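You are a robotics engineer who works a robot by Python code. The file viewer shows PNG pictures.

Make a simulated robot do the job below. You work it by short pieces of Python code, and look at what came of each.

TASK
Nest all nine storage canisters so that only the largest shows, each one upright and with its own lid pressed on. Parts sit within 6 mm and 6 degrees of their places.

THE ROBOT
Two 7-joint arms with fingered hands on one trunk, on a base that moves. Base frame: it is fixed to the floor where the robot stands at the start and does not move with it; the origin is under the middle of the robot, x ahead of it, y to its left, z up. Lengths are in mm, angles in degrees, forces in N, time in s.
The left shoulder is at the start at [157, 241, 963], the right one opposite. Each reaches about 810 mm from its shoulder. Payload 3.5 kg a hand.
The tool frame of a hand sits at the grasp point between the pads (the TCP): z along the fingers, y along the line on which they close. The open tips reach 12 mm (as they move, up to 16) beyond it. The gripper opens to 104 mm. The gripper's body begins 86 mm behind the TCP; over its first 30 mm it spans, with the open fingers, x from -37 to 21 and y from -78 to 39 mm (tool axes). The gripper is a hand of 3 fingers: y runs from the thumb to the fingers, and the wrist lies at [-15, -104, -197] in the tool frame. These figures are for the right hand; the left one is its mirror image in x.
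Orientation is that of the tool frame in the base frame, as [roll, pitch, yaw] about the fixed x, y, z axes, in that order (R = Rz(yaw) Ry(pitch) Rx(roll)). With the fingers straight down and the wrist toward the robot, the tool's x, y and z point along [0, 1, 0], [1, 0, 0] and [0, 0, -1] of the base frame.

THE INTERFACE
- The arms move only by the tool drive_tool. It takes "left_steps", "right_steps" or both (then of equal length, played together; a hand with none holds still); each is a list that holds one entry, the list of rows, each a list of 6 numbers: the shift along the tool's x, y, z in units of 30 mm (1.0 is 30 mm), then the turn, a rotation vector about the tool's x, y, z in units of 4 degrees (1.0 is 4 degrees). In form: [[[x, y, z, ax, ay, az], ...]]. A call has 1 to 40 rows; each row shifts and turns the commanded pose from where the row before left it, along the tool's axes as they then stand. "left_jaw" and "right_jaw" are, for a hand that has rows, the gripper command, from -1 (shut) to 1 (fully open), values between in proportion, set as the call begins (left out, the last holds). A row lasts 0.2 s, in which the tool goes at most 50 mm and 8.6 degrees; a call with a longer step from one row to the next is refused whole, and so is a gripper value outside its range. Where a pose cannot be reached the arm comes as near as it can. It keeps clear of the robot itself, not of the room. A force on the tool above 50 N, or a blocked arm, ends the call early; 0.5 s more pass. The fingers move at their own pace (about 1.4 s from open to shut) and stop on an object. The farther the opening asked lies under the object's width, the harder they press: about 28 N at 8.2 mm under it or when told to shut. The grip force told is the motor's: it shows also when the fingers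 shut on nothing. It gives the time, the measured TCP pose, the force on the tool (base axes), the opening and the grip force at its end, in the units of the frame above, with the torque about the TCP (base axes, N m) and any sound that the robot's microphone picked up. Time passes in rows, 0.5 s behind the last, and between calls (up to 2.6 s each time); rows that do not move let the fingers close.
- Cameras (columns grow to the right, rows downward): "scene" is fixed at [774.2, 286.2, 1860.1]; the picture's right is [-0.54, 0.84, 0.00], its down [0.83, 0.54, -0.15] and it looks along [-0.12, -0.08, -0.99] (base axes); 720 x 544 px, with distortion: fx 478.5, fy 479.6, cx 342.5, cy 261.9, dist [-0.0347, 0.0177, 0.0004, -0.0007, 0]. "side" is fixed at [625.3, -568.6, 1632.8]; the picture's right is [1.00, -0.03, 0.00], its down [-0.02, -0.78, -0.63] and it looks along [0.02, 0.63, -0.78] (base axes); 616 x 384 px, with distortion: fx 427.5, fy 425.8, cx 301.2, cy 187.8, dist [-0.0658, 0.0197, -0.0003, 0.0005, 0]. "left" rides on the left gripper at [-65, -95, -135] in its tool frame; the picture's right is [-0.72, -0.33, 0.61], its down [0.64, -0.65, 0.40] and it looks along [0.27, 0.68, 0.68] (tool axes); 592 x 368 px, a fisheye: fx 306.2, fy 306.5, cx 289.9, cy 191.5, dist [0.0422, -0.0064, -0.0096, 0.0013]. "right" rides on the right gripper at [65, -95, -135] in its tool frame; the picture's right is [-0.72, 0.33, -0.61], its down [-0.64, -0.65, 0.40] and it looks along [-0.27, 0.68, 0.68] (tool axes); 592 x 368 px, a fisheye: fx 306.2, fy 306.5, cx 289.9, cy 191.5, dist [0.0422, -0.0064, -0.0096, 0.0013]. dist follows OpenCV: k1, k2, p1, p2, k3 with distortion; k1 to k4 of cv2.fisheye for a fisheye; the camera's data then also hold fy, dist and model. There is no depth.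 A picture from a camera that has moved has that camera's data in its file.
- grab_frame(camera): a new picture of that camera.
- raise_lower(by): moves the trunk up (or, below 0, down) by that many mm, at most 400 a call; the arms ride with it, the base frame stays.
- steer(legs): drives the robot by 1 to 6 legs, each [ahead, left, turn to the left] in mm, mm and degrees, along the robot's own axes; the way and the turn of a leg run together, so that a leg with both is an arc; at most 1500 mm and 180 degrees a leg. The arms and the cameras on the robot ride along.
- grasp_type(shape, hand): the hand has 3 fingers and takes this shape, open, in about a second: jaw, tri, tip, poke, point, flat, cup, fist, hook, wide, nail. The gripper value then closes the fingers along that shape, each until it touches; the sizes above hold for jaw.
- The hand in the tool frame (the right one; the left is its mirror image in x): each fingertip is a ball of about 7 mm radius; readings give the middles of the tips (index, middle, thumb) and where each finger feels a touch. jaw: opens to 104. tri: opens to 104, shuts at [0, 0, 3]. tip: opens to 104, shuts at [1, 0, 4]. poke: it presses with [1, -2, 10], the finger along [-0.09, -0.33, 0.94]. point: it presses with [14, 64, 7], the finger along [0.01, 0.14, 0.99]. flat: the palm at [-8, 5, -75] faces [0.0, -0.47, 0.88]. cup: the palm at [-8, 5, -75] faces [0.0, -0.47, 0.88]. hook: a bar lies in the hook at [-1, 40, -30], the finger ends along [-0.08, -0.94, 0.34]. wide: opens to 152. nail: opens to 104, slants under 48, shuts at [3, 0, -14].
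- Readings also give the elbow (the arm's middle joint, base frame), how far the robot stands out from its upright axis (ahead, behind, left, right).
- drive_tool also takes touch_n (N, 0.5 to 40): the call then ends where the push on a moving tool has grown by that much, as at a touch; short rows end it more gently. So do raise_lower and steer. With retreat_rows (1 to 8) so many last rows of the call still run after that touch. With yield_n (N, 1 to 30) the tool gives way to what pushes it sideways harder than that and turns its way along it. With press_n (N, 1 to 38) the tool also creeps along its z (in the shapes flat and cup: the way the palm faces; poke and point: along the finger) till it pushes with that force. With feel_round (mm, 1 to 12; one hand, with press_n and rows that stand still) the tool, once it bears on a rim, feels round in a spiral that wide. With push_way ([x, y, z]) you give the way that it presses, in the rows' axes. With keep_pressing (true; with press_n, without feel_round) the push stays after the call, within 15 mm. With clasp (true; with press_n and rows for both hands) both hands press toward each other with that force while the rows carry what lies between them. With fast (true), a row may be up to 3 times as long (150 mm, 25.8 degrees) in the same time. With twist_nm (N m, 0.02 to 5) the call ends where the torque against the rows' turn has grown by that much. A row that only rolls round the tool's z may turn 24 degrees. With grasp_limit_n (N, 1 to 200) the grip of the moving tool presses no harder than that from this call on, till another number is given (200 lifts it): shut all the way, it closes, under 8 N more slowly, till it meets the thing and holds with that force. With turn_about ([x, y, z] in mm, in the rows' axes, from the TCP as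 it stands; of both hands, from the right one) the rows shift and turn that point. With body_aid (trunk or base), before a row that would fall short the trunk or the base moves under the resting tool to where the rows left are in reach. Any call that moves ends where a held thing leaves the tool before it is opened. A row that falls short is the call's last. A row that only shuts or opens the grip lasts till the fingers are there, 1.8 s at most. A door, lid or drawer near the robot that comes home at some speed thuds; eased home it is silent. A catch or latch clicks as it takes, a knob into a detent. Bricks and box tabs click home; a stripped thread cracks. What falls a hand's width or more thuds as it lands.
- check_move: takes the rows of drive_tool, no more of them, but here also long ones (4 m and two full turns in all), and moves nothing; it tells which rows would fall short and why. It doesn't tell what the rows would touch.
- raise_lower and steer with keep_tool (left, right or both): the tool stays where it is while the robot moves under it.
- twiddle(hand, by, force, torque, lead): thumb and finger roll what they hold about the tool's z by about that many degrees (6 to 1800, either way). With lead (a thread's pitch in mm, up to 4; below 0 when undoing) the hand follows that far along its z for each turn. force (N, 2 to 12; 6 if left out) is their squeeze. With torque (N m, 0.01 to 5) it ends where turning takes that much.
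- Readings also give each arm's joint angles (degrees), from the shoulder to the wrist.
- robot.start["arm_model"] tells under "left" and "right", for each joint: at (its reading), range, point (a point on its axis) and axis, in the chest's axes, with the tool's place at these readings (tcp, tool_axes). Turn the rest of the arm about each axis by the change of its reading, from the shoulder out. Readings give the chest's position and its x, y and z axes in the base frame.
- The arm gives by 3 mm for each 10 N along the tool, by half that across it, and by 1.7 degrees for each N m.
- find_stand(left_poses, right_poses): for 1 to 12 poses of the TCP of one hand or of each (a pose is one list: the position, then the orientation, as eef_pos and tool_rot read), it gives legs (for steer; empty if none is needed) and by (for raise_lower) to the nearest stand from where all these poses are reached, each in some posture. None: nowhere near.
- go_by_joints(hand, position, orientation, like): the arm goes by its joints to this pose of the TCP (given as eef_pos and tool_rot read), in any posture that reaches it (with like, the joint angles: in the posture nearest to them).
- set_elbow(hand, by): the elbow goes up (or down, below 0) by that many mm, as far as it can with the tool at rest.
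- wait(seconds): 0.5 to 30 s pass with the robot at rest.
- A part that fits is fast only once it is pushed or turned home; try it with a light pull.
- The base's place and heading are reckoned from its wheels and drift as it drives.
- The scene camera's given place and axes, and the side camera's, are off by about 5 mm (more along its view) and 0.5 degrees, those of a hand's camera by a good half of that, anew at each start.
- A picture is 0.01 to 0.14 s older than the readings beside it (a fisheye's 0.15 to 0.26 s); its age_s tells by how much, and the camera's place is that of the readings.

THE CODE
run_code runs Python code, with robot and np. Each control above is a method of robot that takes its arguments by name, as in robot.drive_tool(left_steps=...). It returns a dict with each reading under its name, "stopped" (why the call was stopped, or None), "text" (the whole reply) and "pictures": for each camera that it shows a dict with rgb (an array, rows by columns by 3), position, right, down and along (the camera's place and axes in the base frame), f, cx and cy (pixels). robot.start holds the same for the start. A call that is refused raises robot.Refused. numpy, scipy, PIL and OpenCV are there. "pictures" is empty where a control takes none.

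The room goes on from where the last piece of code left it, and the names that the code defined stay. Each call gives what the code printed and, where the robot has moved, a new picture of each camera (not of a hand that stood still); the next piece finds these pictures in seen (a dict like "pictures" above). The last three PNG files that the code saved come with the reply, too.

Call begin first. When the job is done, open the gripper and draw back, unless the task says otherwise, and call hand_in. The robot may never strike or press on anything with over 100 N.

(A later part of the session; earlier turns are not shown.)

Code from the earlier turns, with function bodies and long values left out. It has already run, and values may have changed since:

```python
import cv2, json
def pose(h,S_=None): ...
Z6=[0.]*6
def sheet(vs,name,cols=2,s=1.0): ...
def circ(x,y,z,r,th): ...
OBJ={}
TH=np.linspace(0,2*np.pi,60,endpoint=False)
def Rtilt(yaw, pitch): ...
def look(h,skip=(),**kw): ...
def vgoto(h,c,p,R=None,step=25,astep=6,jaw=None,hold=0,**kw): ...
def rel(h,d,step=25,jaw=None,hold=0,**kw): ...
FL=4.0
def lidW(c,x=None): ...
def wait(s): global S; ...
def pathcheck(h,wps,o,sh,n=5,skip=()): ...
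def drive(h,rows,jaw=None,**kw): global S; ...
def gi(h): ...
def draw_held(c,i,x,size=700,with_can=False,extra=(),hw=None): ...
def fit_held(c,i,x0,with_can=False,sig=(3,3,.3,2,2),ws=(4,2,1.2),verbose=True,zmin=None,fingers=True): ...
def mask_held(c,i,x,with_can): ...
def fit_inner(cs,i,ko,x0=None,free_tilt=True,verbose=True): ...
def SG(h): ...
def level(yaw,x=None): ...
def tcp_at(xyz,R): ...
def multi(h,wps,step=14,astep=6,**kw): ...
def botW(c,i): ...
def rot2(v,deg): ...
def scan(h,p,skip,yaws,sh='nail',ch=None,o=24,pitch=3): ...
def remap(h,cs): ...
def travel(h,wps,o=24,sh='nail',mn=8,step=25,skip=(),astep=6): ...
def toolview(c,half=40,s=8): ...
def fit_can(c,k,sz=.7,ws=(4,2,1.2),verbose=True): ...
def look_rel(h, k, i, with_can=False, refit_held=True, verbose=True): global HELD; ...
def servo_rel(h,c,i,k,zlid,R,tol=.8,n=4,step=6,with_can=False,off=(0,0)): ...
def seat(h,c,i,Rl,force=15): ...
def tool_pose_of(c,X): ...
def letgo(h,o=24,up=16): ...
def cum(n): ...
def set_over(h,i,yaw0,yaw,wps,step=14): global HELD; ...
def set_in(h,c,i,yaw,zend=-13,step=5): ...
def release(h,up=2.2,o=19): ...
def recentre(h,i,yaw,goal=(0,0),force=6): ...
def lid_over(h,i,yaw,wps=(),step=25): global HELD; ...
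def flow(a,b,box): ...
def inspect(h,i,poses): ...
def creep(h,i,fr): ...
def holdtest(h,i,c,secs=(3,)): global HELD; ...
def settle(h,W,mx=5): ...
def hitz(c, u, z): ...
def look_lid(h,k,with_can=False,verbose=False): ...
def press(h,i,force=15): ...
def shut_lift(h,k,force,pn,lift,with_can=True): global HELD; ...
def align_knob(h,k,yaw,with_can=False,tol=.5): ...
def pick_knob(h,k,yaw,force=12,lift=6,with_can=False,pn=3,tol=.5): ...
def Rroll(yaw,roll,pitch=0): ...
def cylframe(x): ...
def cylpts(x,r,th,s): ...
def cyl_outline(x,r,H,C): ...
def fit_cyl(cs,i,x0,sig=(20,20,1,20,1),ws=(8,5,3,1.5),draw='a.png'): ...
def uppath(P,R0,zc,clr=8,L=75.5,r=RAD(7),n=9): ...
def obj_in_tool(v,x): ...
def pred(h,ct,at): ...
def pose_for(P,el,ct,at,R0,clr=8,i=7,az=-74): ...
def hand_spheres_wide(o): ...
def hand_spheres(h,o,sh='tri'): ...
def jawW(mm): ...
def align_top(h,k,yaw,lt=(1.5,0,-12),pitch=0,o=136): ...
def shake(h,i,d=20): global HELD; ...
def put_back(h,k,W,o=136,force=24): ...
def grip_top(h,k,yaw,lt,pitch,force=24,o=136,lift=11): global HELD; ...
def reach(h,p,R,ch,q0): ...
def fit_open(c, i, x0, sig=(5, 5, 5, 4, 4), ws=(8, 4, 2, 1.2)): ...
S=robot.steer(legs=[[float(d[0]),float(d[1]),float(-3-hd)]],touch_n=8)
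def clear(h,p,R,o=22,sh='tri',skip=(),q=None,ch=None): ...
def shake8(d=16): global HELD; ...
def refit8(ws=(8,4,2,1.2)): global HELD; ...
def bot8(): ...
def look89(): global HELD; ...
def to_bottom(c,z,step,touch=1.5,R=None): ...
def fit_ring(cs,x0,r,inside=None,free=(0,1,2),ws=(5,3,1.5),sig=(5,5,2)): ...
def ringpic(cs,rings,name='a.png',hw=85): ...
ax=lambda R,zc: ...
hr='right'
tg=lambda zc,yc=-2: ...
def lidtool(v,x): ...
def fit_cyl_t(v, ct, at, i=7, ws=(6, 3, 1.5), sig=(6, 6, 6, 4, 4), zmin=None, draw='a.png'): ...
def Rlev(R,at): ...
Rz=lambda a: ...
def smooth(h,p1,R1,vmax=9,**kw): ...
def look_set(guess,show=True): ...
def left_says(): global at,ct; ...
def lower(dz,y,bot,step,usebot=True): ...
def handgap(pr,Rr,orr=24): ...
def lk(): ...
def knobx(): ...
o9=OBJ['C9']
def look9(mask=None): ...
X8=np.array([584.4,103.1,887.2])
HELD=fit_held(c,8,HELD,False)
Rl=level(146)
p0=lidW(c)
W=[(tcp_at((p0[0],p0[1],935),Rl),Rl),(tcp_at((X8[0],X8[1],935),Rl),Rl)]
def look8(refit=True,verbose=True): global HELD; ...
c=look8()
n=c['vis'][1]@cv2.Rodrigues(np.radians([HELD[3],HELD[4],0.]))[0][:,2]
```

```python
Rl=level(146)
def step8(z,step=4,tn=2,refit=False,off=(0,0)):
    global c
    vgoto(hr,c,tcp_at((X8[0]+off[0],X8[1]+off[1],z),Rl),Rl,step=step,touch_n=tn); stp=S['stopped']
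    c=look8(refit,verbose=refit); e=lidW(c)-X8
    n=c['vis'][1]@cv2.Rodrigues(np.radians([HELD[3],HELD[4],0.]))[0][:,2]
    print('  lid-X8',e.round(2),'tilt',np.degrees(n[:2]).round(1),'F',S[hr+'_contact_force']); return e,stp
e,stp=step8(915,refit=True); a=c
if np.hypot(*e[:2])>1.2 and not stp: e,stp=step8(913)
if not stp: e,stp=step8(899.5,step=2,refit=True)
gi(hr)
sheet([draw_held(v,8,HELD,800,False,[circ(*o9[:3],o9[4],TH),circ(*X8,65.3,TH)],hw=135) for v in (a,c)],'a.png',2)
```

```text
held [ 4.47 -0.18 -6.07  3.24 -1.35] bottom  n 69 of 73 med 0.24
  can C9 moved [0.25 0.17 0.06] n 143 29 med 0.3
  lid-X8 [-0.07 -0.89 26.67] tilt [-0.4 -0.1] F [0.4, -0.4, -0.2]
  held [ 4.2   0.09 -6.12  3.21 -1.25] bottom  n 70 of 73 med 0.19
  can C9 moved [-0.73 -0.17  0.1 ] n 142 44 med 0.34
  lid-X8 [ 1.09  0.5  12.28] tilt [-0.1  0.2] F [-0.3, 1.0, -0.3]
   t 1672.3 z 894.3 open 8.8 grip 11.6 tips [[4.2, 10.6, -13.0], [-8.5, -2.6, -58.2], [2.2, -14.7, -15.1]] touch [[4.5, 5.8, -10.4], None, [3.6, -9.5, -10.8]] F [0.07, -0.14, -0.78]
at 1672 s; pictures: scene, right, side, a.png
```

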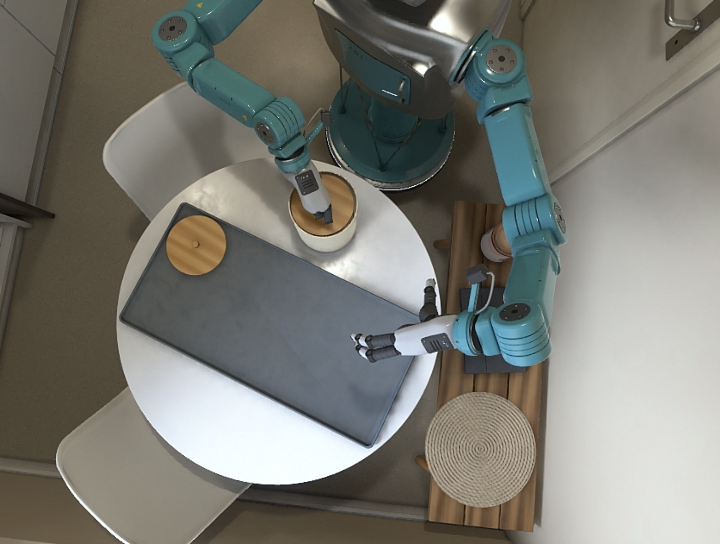

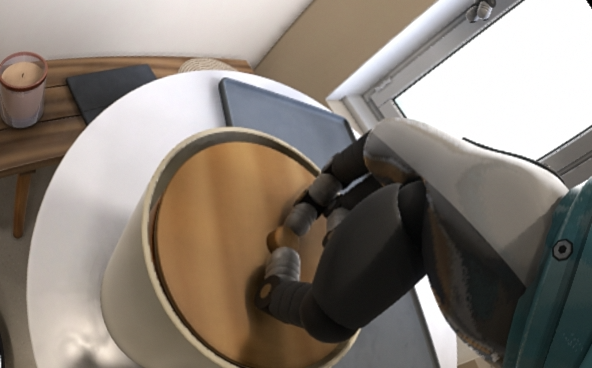

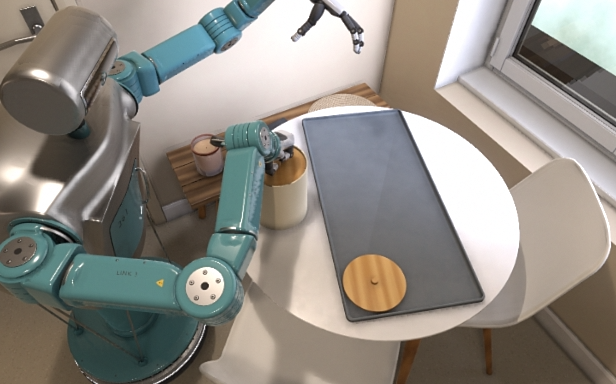

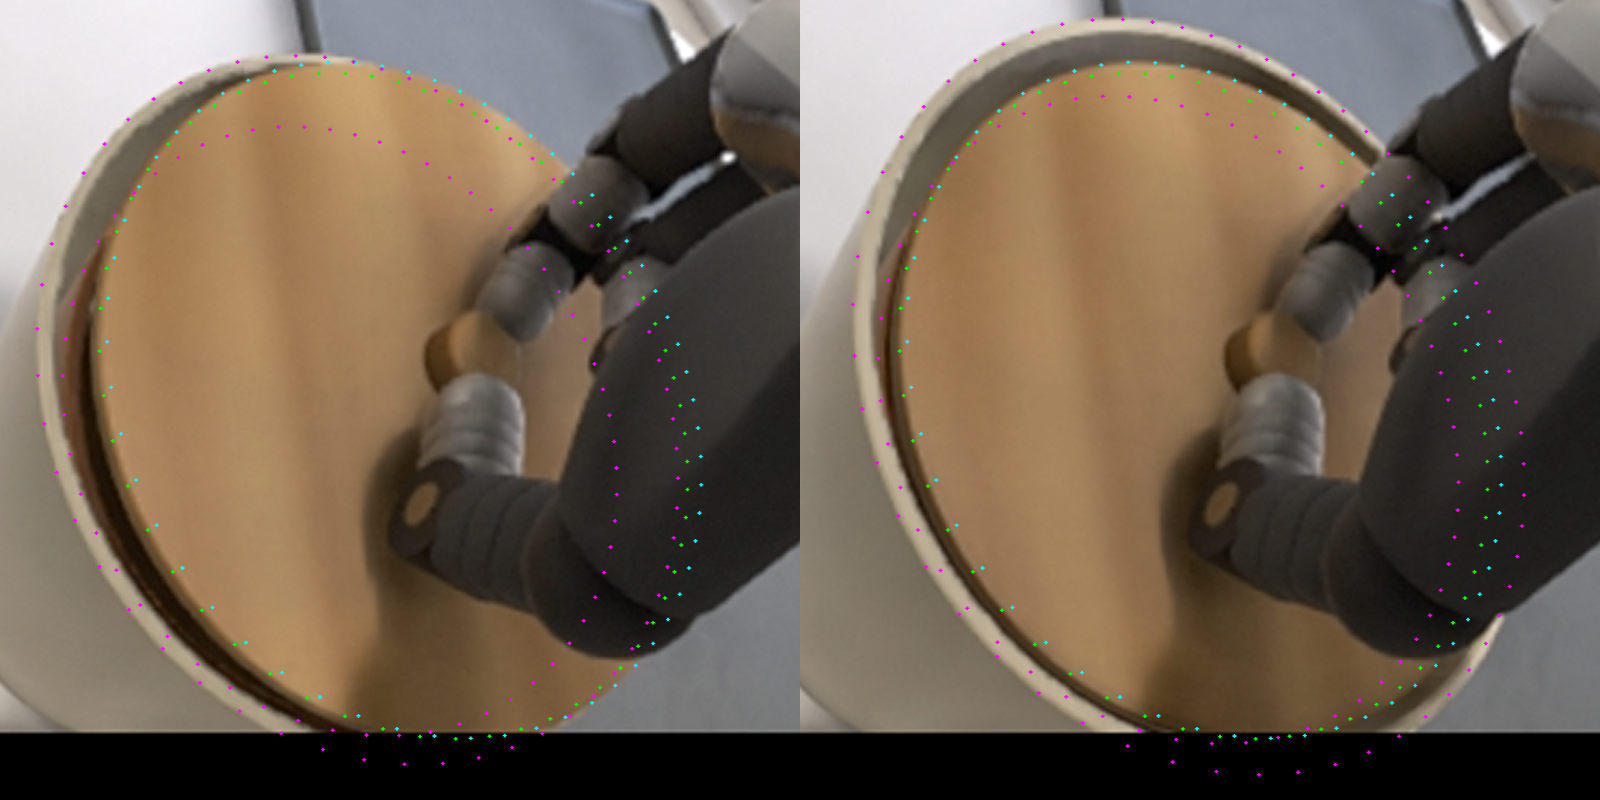

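```python
e,stp=step8(X8[2]+FL-1.5,step=.8,tn=2,refit=True); gi(hr)
sheet([draw_held(c,8,HELD,900,False,[circ(*o9[:3],o9[4],TH),circ(*X8,65.3,TH)],hw=135)],'a.png',1)
```

```text
!! stopped in row 11 (right hand): the force on the tool changed by as much as was asked []
  held [ 4.05 -0.   -6.07  4.12 -1.7 ] bottom  n 67 of 73 med 0.19
  can C9 moved [-0.51 -0.89  0.11] n 140 20 med 0.25
  lid-X8 [0.69 0.93 7.63] tilt [-0.1 -0.9] F [-0.3, -1.2, -0.8]
   t 1675.5 z 889.0 open 8.9 grip 11.7 tips [[2.4, 11.1, -12.3], [-8.5, -2.6, -58.2], [2.2, -14.7, -15.1]] touch [[3.7, 6.6, -10.3], None, [4.3, -9.2, -10.1]] F [0.07, -0.16, -0.24]
at 1676 s; pictures: scene, right, side, a.png
```

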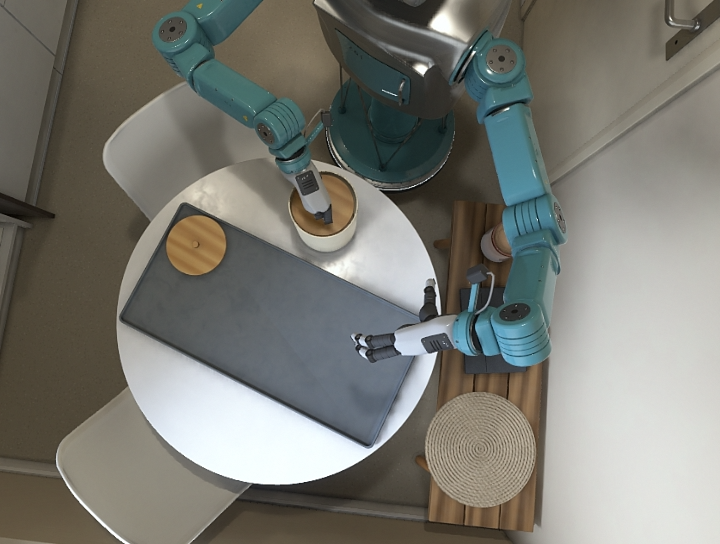

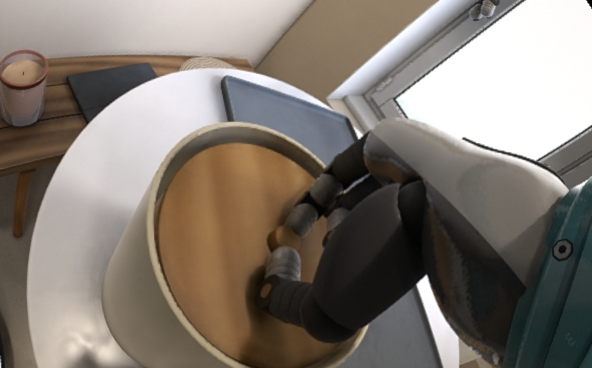

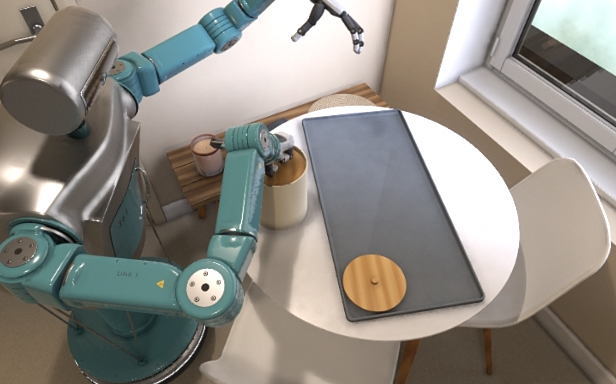

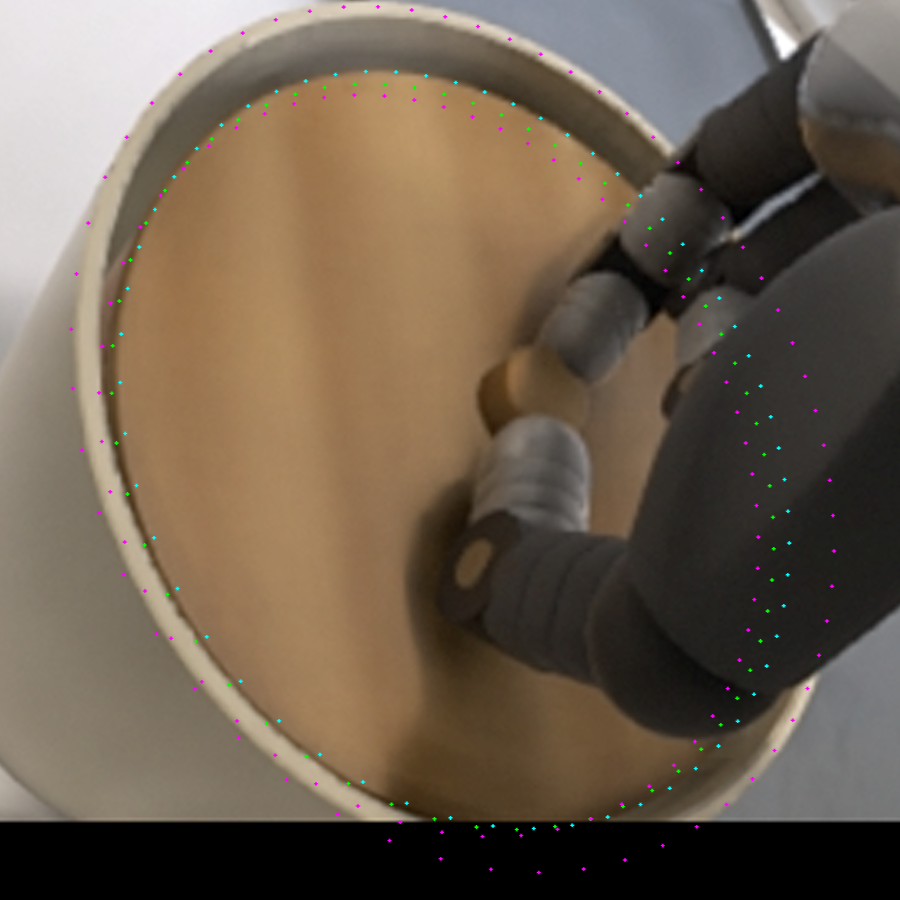

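```python
drive(hr,[Z6]*5,press_n=4); gi(hr)
c=look8(); e=lidW(c)-X8; n=c['vis'][1]@cv2.Rodrigues(np.radians([HELD[3],HELD[4],0.]))[0][:,2]
print('  lid-X8',e.round(2),'tilt',np.degrees(n[:2]).round(1)); print(S['text']); gi(hr)
sheet([draw_held(c,8,HELD,900,False,[circ(*o9[:3],o9[4],TH),circ(*X8,65.3,TH)],hw=135)],'a.png',1)
```

```text
t 1676.8 z 885.5 open 9.4 grip 12.5 tips [[2.4, 11.1, -12.3], [-8.5, -2.6, -58.2], [2.2, -14.7, -15.1]] touch [[4.5, 7.5, -11.2], None, [3.0, -9.1, -9.8]] F [-0.07, -0.34, 1.86]
  held [ 3.94  0.78 -6.18  4.5  -1.36] bottom  n 67 of 72 med 0.23
  can C9 moved [-0.78 -1.13 -0.1 ] n 140 33 med 0.37
  lid-X8 [1.92 1.44 3.71] tilt [-0.7 -0.8]
t: 1677.3
left_eef_pos: [699.8, 331.1, 1063.4]
left_tool_rot: [179.8, 35.1, 70.0]
left_contact_force: [-0.4, 0.6, -0.2]
left_mean force: [-0.26, 0.08, -0.16]
left_ft_torque: [-0.01, 0.0, 0.0]
left_opening: 139.0
left_gripper_force: 0.0
left_shape: wide
left_fingertips: [[-5.5, 74.7, -7.5], [11.9, 75.7, -7.0], [-0.7, -77.0, -8.7]]
left_joint angles: [105.1, 49.9, -34.9, 63.2, 96.5, -98.2, 12.3]
left_elbow: [432.9, 463.8, 1030.4]
right_eef_pos: [587.8, 102.4, 885.5]
right_tool_rot: [176.3, -1.4, 145.8]
right_contact_force: [0.3, -1.1, 3.9]
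right_mean force: [-0.17, -0.95, 3.43]
right_ft_torque: [-0.01, 0.01, 0.01]
right_opening: 9.4
right_gripper_force: 12.3
right_shape: nail
right_fingertips: [[2.4, 11.1, -12.3], [-8.5, -2.6, -58.2], [2.2, -14.7, -15.1]]
right_touch: [[4.5, 7.0, -11.2], -, [4.1, -9.3, -10.2]]
right_joint angles: [105.5, 11.8, -76.6, 100.5, 70.4, -67.3, 32.0]
right_elbow: [491.2, -271.3, 1013.1]
trunk travel left (down, up): [-121.0, 633.0]
robot x, y, heading: [71.1, 21.5, -3.1]
stands out: [709.0, 240.0, 548.0, 331.0]
chest position: [183.0, 16.4, 1026.7]
chest axes: [[0.9488, -0.0449, -0.3127], [0.0473, 0.9989, 0.0001], [0.3124, -0.0149, 0.9498]]
   t 1677.3 z 885.5 open 9.4 grip 12.3 tips [[2.4, 11.1, -12.3], [-8.5, -2.6, -58.2], [2.2, -14.7, -15.1]] touch [[4.5, 7.0, -11.2], None, [4.1, -9.3, -10.2]] F [-0.17, -0.95, 3.43]
at 1677 s; pictures: scene, side, a.png
```

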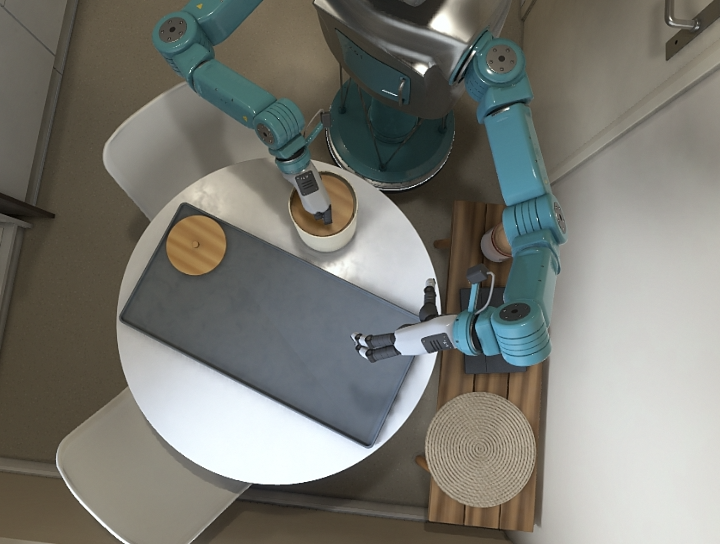

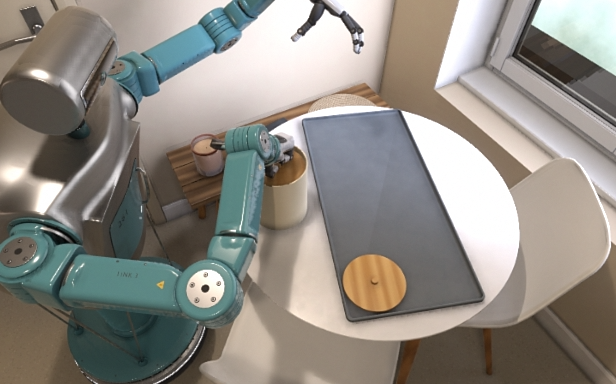

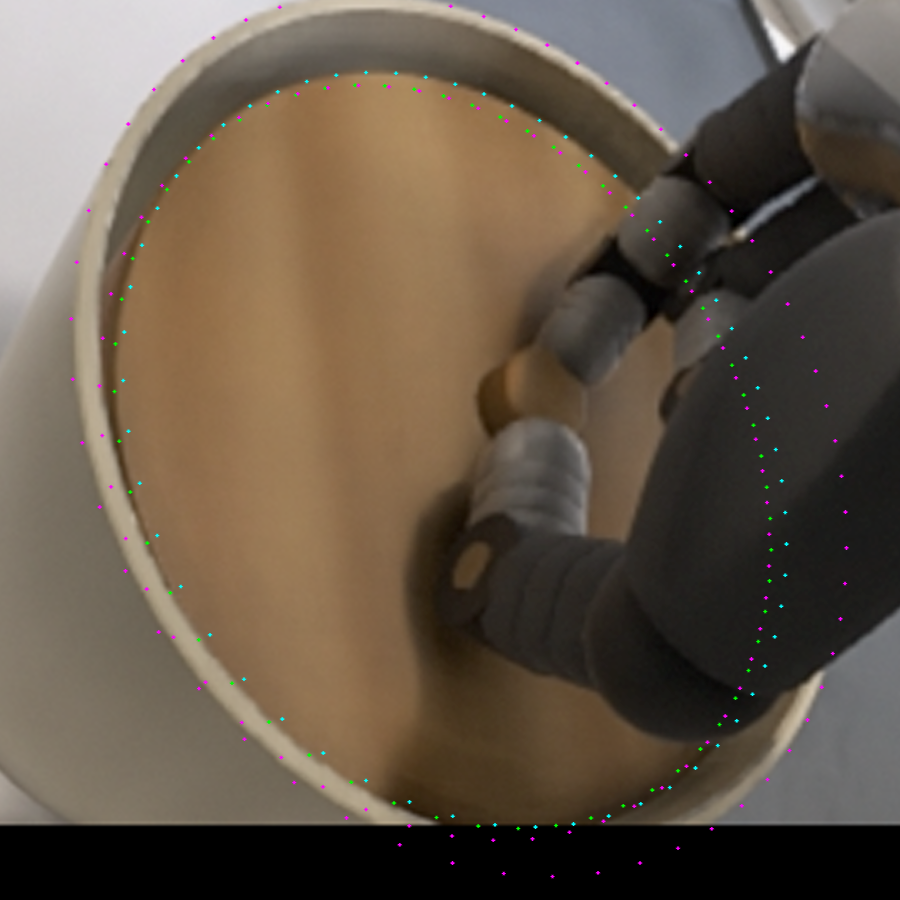

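```python
drive(hr,[Z6]*10,press_n=15); snap8='snap' in S['text']; gi(hr)
c=look8(); e=lidW(c)-X8; n=c['vis'][1]@cv2.Rodrigues(np.radians([HELD[3],HELD[4],0.]))[0][:,2]
print('  lid-X8',e.round(2),'tilt',np.degrees(n[:2]).round(1),'snap',snap8); gi(hr)
sheet([draw_held(c,8,HELD,900,False,[circ(*o9[:3],o9[4],TH),circ(*X8,65.3,TH)],hw=135)],'a.png',1)
```

```text
!!  ['heard: snap']
   t 1679.4 z 884.8 open 10.4 grip 12.1 tips [[3.3, 12.3, -13.3], [-8.5, -2.6, -58.2], [2.2, -13.7, -15.9]] touch [[4.0, 7.8, -10.2], None, [3.0, -11.2, -10.7]] F [-0.43, -2.29, 13.1]
  held [ 3.93  1.58 -6.33  4.46 -1.21] bottom  n 65 of 75 med 0.28
  can C9 moved [-0.02 -0.99  0.16] n 140 37 med 0.32
  lid-X8 [1.95 1.6  4.25] tilt [-0.5 -0.5] snap True
   t 1679.9 z 884.8 open 10.4 grip 12.3 tips [[3.3, 12.3, -13.3], [-8.5, -2.6, -58.2], [2.2, -13.7, -15.9]] touch [[4.9, 7.0, -9.8], None, [3.6, -11.3, -9.6]] F [-0.46, -1.83, 14.22]
at 1680 s; pictures: scene, side, a.png
```

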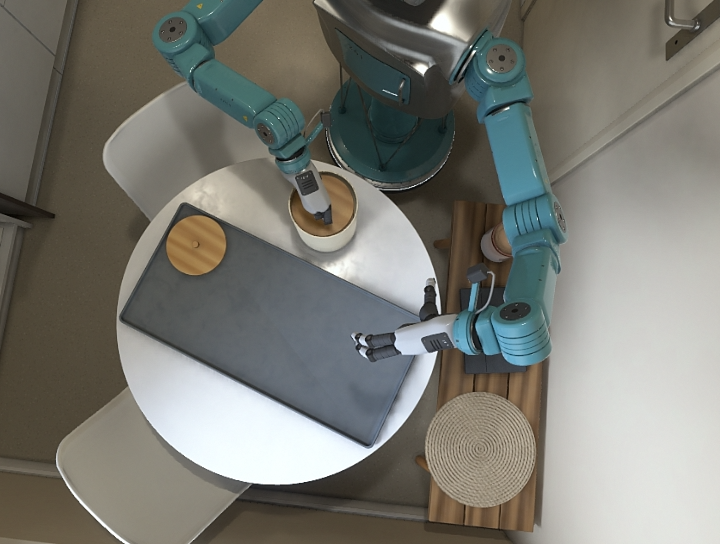

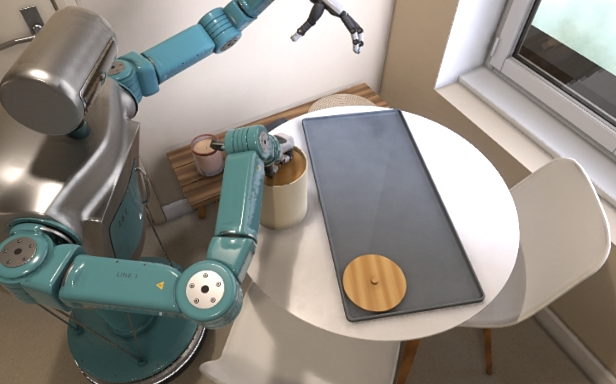

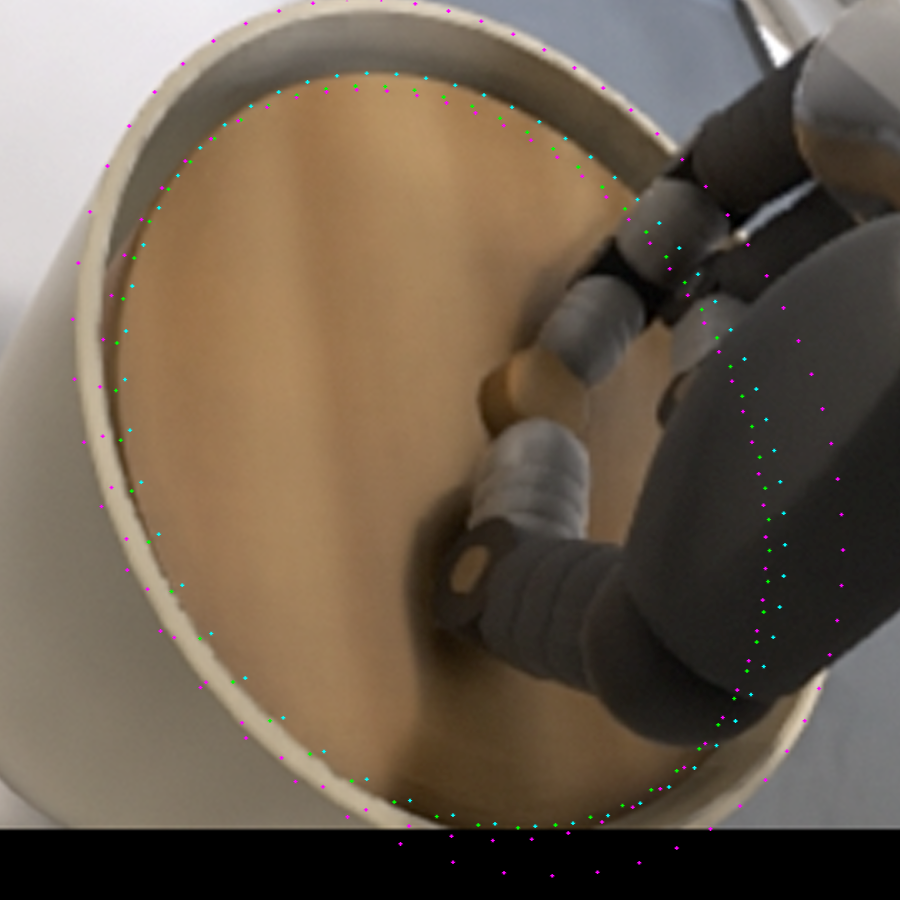

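```python
letgo(hr); rel(hr,(0,0,50),step=12)
cs=[]
for y,p in ((146,(585,104,960)),(175,(585,104,960)),(120,(585,104,960))):
    R=Rtilt(y,3); travel(hr,[(p,R)]); cs.append(look9())
x8=fit_inner(cs,8,'C9')
```

```text
unloaded to [0.6, -0.1, 3.8]
[((56.4, 'C9', 0), 0)] ['every row is in reach']
  can C9 moved [0.21 1.16 0.11] n 146 64 med 0.31
[((62.7, 'C9', 0), 0)] ['every row is in reach']
  can C9 moved [ 0.06  0.05 -0.04] n 145 72 med 0.36
[((63.8, 'C9', 0), 0)] ['every row is in reach']
  can C9 moved [-0.3  -0.15 -0.04] n 143 75 med 0.31
  inner 8 offset [  1.43  -1.96 -10.21] tilt [0. 1.] n 289 med 0.18
at 1692 s; pictures: scene, right, side, inner.png
```

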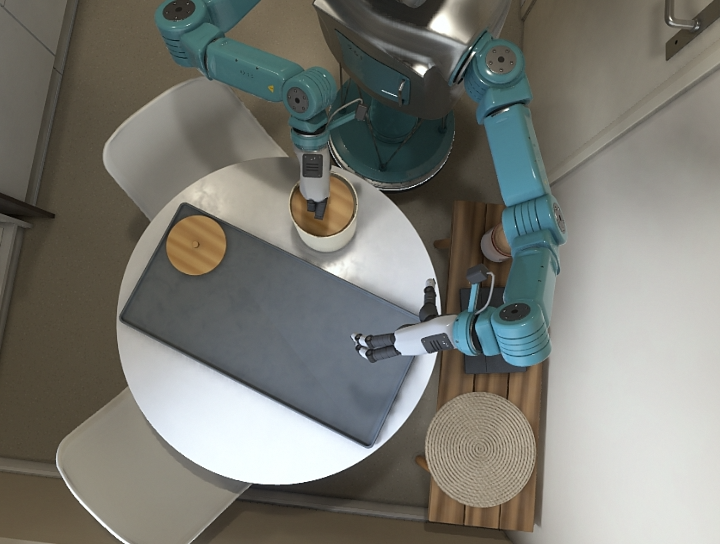

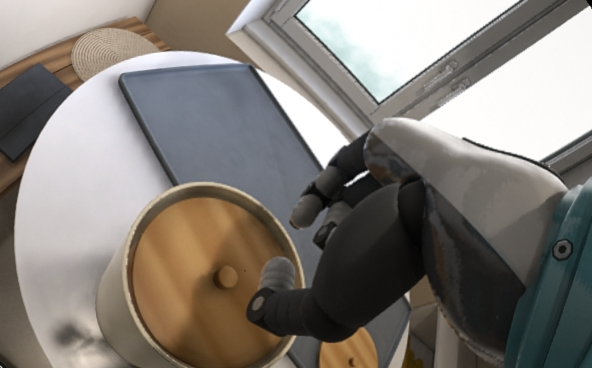

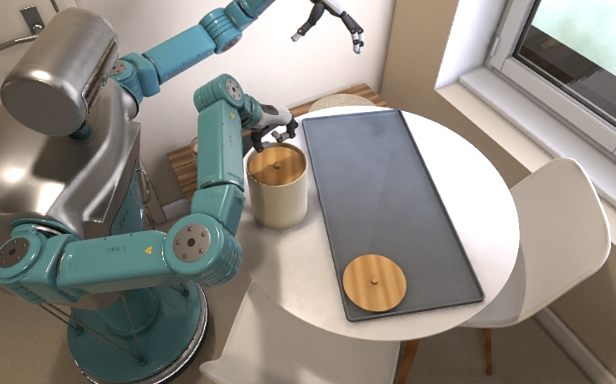

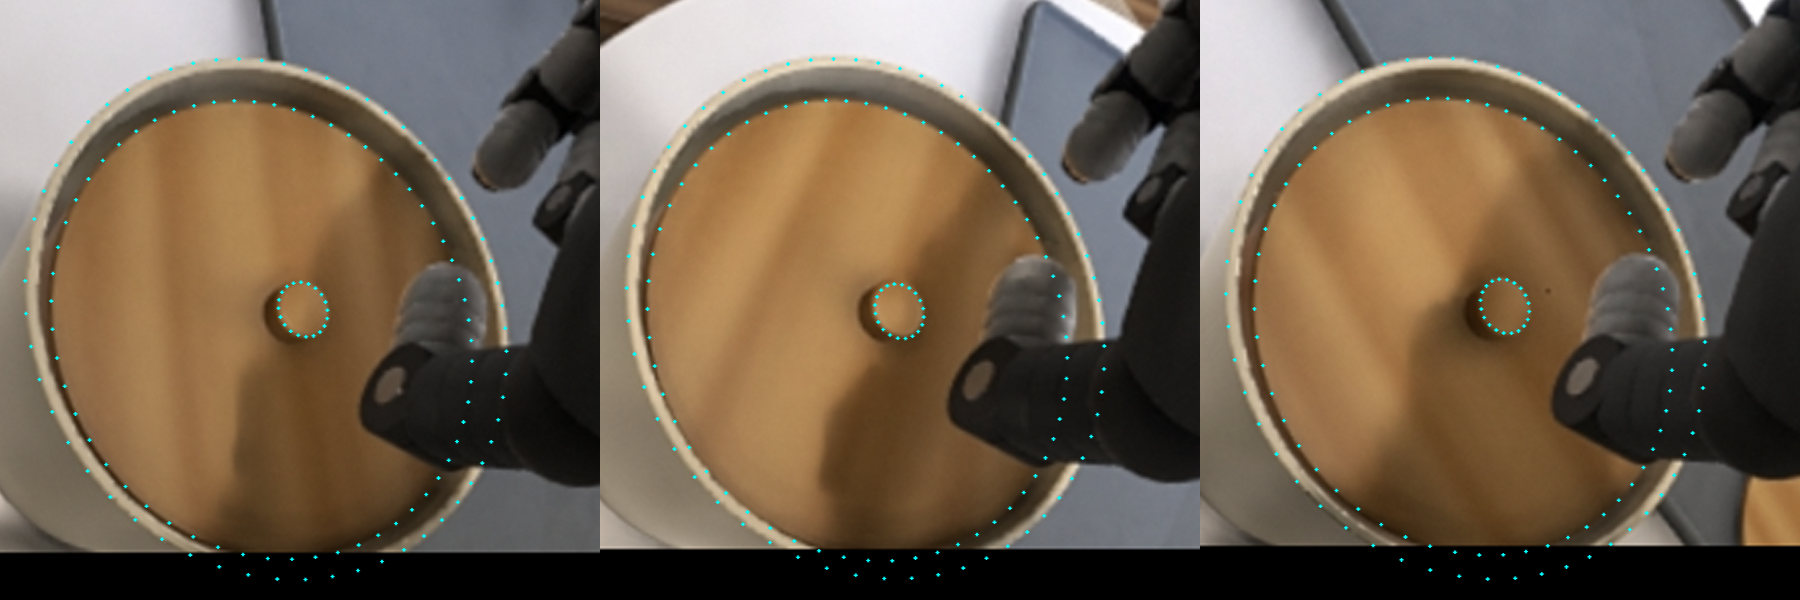

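```python
L=OBJ['L9'][:3].copy()
print(scan(hr,L+[0,0,-6],('L9',),range(100,180,10)))
R=Rtilt(140,3)
travel(hr,[((585,104,1000),R),((740,-60,980),R),((L[0],L[1],900),R),((L[0],L[1],830),R)])
c=look(hr); c=look_lid(hr,'L9',verbose=True); print(c['shift'])
vgoto(hr,c,L+[0,0,45],R,step=8,touch_n=2)
c=look_lid(hr,'L9',verbose=True); print(c['shift'],c['vis'][0]-L); gi(hr); print(S['right_joint angles'])
```

```text
100:110C9 110:128C9 120:147C9 130:167C9 140:188C9 150:209C9 160:X(4)205C9 170:X(19)197C9
[((74.1, 'C9', 0), 0), ((98.8, 'C9', 0), 0), ((179.9, 'C9', 0), 0), ((195.4, 'C9', 0), 0)] ['every row is in reach']
  loc ['L9'] med 0.14 dv [-1.73 -0.15 -1.91  0.02  0.16 -0.04] tcp [ 797.7 -121.3  828.8] [177.1  -0.1 140. ] read [ 800.1 -121.2  829.4]
  held [-1.42 -3.96 84.31  2.99  0.02] bottom  n 76 of 76 med 0.27
[-3.70191206 -0.32641039 -0.10863097]
  held [ 0.24 -2.2  45.37  2.97 -0.  ] bottom  n 58 of 73 med 0.15
[-2.65297589  0.90147004 -0.02028881] [ 0.09361014 -0.26994924 45.42519115]
   t 1701.9 z 789.9 open 24.1 grip 0.0 tips [[2.6, 18.4, -12.6], [-8.5, -2.3, -47.1], [2.7, -22.4, -15.3]] touch None F [-0.14, 0.15, 0.04]
[94.4, 19.1, -65.7, 50.8, 85.6, -60.4, -28.9]
at 1702 s; pictures: scene, right, side
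```

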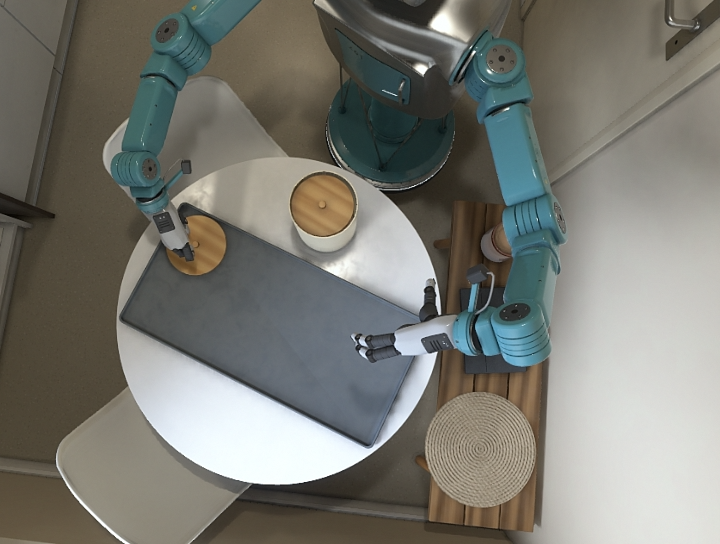

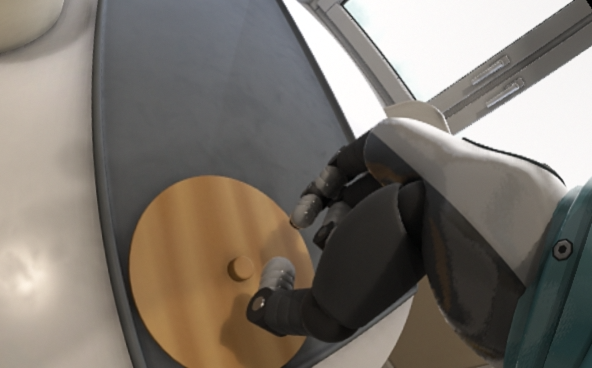

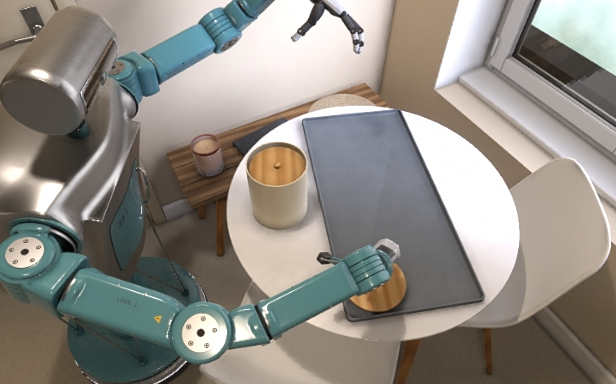

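```python
c=pick_knob(hr,'L9',140,force=12,tol=.6); a=c
rel(hr,(0,0,20),step=4); c=look(hr,verbose=False); gi(hr); HELD=fit_held(c,9,HELD,False)
wait(1.0); c=look(hr,verbose=False); gi(hr); HELD=fit_held(c,9,HELD,False)
sheet([draw_held(v,9,HELD,800,False) for v in (a,c)],'a.png',2)
```

```text
shift [-2.82  0.81 -0.02]
  pre [ 0.17 -3.   -3.66] shift [-2.11 -0.45 -0.09]
  pre [-0.56  2.06 -4.11] shift [-1.5   0.06 -0.08]
  pre [ 0.19  0.07 -3.17] shift [-0.76 -0.31 -0.06]
   !! stopped in row 6 (right hand): the force on the tool changed by as much as was asked []
  touch: lid in tool [ 2.13 -1.04 -5.16  3.04 -0.04] [None, None, [1.9, -19.4, -7.4]]
  shifted: lid in tool [ 2.33 -1.04 -5.78  3.01  0.07]
  shifted: lid in tool [ 2.11 -0.7  -5.78  3.01  0.07]
  shifted: lid in tool [ 4.43 -2.33 -5.16  3.05 -0.04]
   t 1716.3 z 737.8 open 10.6 grip 12.3 tips [[4.9, 11.9, -13.9], [-8.9, -3.2, -56.2], [3.6, -14.1, -15.8]] touch [[4.2, 6.8, -10.2], None, [3.0, -8.8, -11.5]] F [0.67, -0.49, 2.66]
  shut: lid in tool [ 3.35 -0.26 -6.38  3.07 -0.09]
   t 1718.4 z 742.3 open 9.6 grip 12.4 tips [[4.9, 11.9, -13.9], [-9.3, -1.9, -59.0], [3.2, -14.3, -14.6]] touch [[3.0, 6.5, -11.6], None, [3.3, -9.6, -10.9]] F [-0.57, -0.01, -0.57]
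  held [ 3.34  0.36 -6.29  3.85  0.09] bottom  n 65 of 66 med 0.18
   t 1720.2 z 762.7 open 9.6 grip 11.9 tips [[4.9, 11.9, -13.9], [-9.3, -1.9, -59.0], [3.2, -14.3, -14.6]] touch [[2.8, 7.6, -10.9], None, [4.1, -8.8, -11.4]] F [0.01, -0.24, -0.46]
  held [ 3.42 -0.72 -6.2   3.03  0.33] bottom  n 64 of 66 med 0.08
   t 1721.7 z 762.6 open 9.6 grip 12.5 tips [[4.9, 11.9, -13.9], [-9.3, -1.9, -59.0], [3.2, -14.3, -14.6]] touch [[2.6, 6.0, -10.6], None, [2.0, -9.2, -11.2]] F [-0.02, 0.22, -0.63]
  held [ 3.41 -0.7  -6.15  3.    0.31] bottom  n 64 of 66 med 0.08
at 1722 s; pictures: scene, right, side, a.png
```

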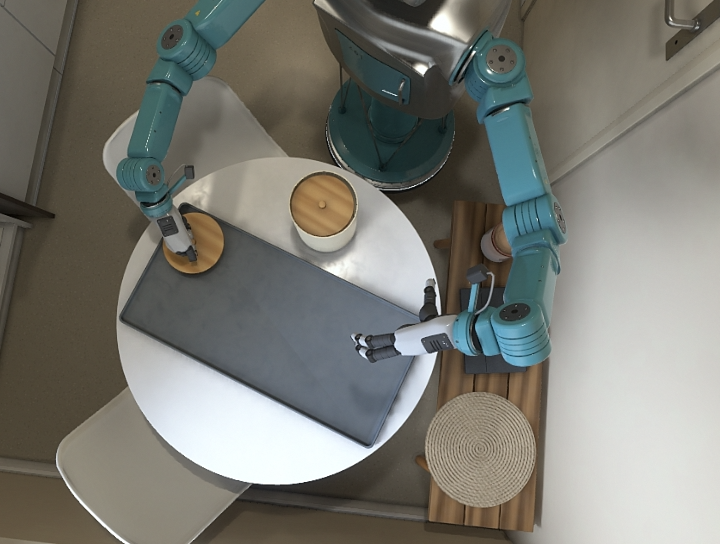

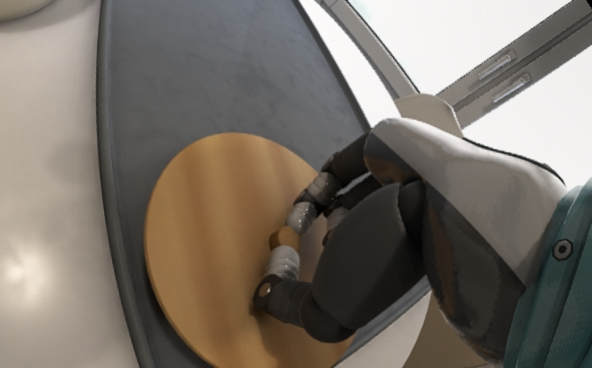

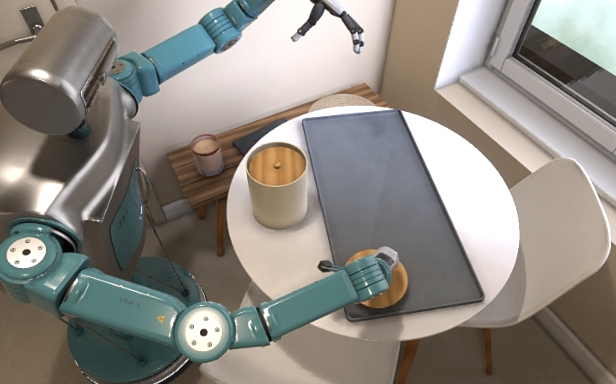

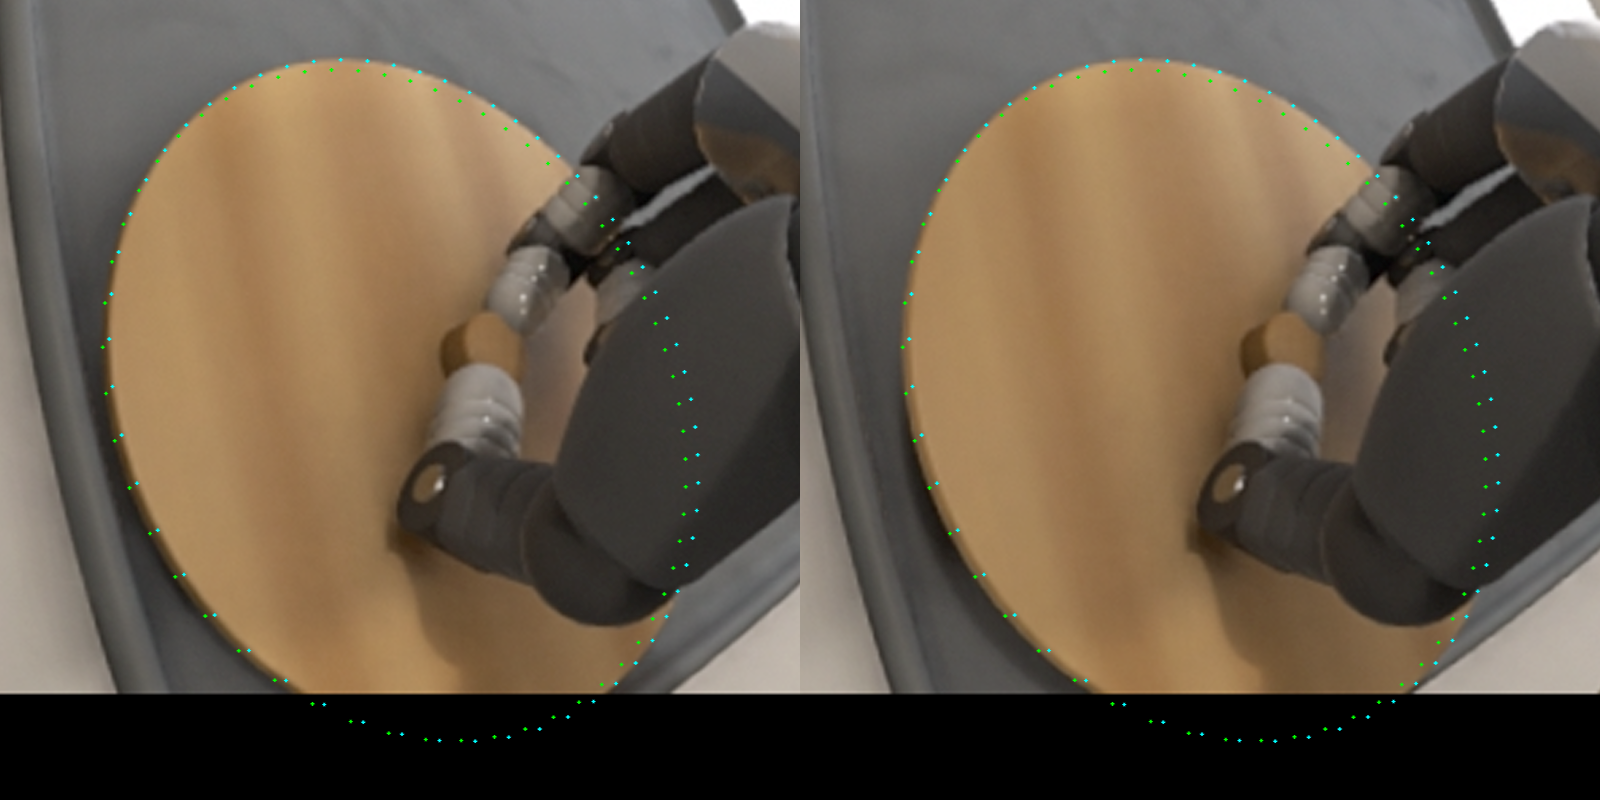

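```python
c,Rl=lid_over(hr,9,146,[((785,0,785),143),((765,30,935),146)],step=16)
```

```text
[((899.8, 'wall', 0), 0), ((868.8, 'wall', 0), 0), ((715.9, 'wall', 0), 0)] ['every row is in reach']
   t 1728.4 z 921.5 open 9.5 grip 12.1 tips [[4.9, 11.9, -13.9], [-9.3, -1.9, -59.0], [4.7, -13.9, -15.0]] touch [[3.9, 7.0, -11.2], None, [3.4, -9.0, -11.0]] F [-0.6, 0.4, -0.4]
  held [ 3.94 -0.37 -6.05  3.05  0.68] bottom  n 63 of 67 med 0.12
  can C9 moved [-1.07  0.08 -0.  ] n 135 0 med 0.16
  err [-0.07 -0.14  1.93] rot [176.7   0.8 146. ]
  err [-0.84  0.79 -1.59] rot [177.1   0.7 146. ]
  err [-0.26 -0.06  0.72] rot [177.1   0.8 145.9]
   t 1732.7 z 908.3 open 9.5 grip 12.3 tips [[4.9, 11.9, -13.9], [-9.3, -1.9, -59.0], [4.7, -13.9, -15.0]] touch [[3.3, 6.5, -11.2], None, [4.3, -8.8, -11.0]] F [0.13, 0.32, -0.56]
at 1733 s; pictures: scene, right, side, b.png
```

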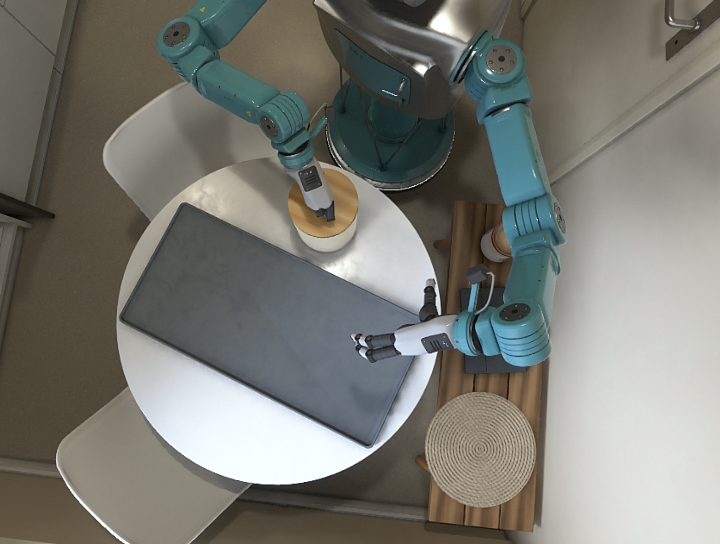

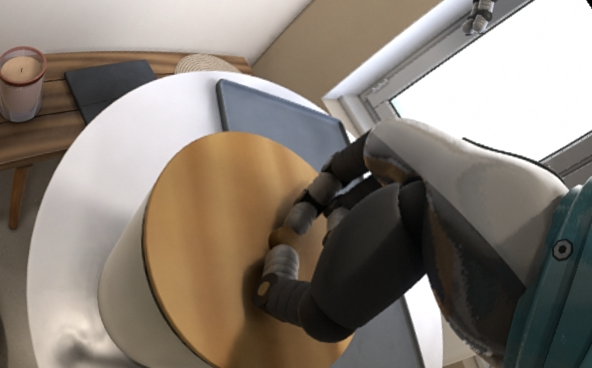

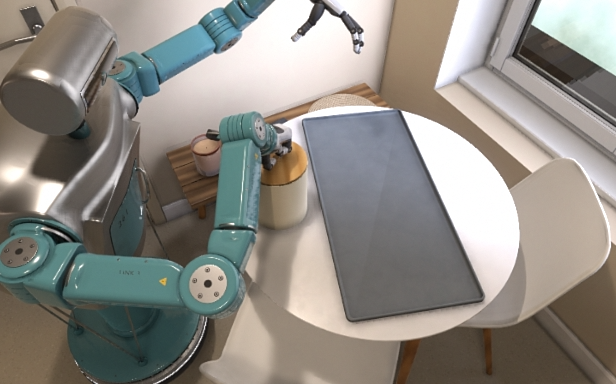

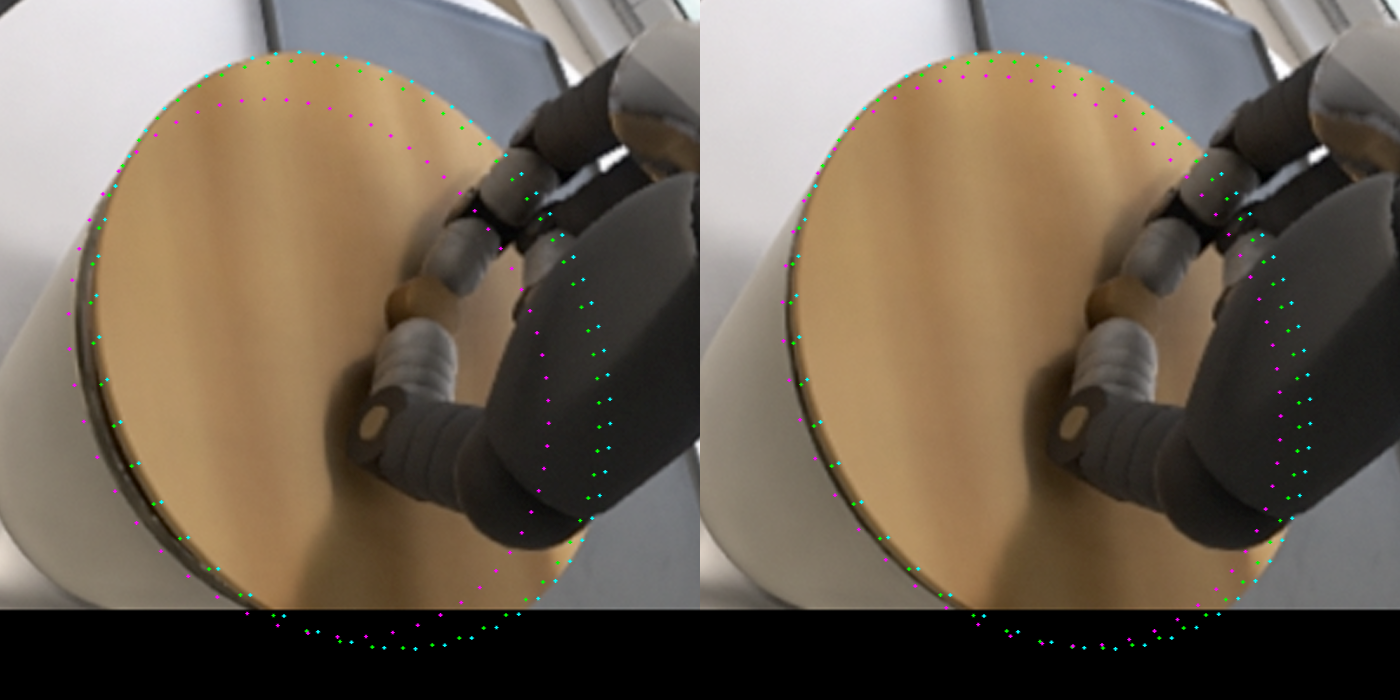

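```python
c,snap9=seat(hr,c,9,Rl)
```

```text
!! stopped in row 11 (right hand): the force on the tool changed by as much as was asked []
  can C9 moved [-0.45 -0.   -0.  ] n 125 0 med 0.16
  touch: lid-rim [0.75 0.37 5.67]
   t 1735.8 z 901.8 open 9.4 grip 11.9 tips [[4.9, 11.9, -13.9], [-9.3, -1.9, -59.0], [4.7, -13.9, -15.0]] touch [[3.8, 7.2, -10.7], None, [3.6, -8.3, -11.0]] F [-0.01, 0.06, -0.14]
   t 1738.0 z 900.7 open 10.8 grip 11.8 tips [[2.8, 11.9, -13.8], [-9.3, -1.9, -59.0], [3.3, -13.9, -16.3]] touch [[2.9, 6.9, -9.8], None, [2.3, -9.5, -10.0]] F [-2.24, -1.87, 12.81]
  can C9 moved [-1.36 -0.2  -0.  ] n 121 0 med 0.21
  pressed: lid-rim [0.26 0.39 4.07] snap False
at 1738 s; pictures: scene, right, side, a.png
```

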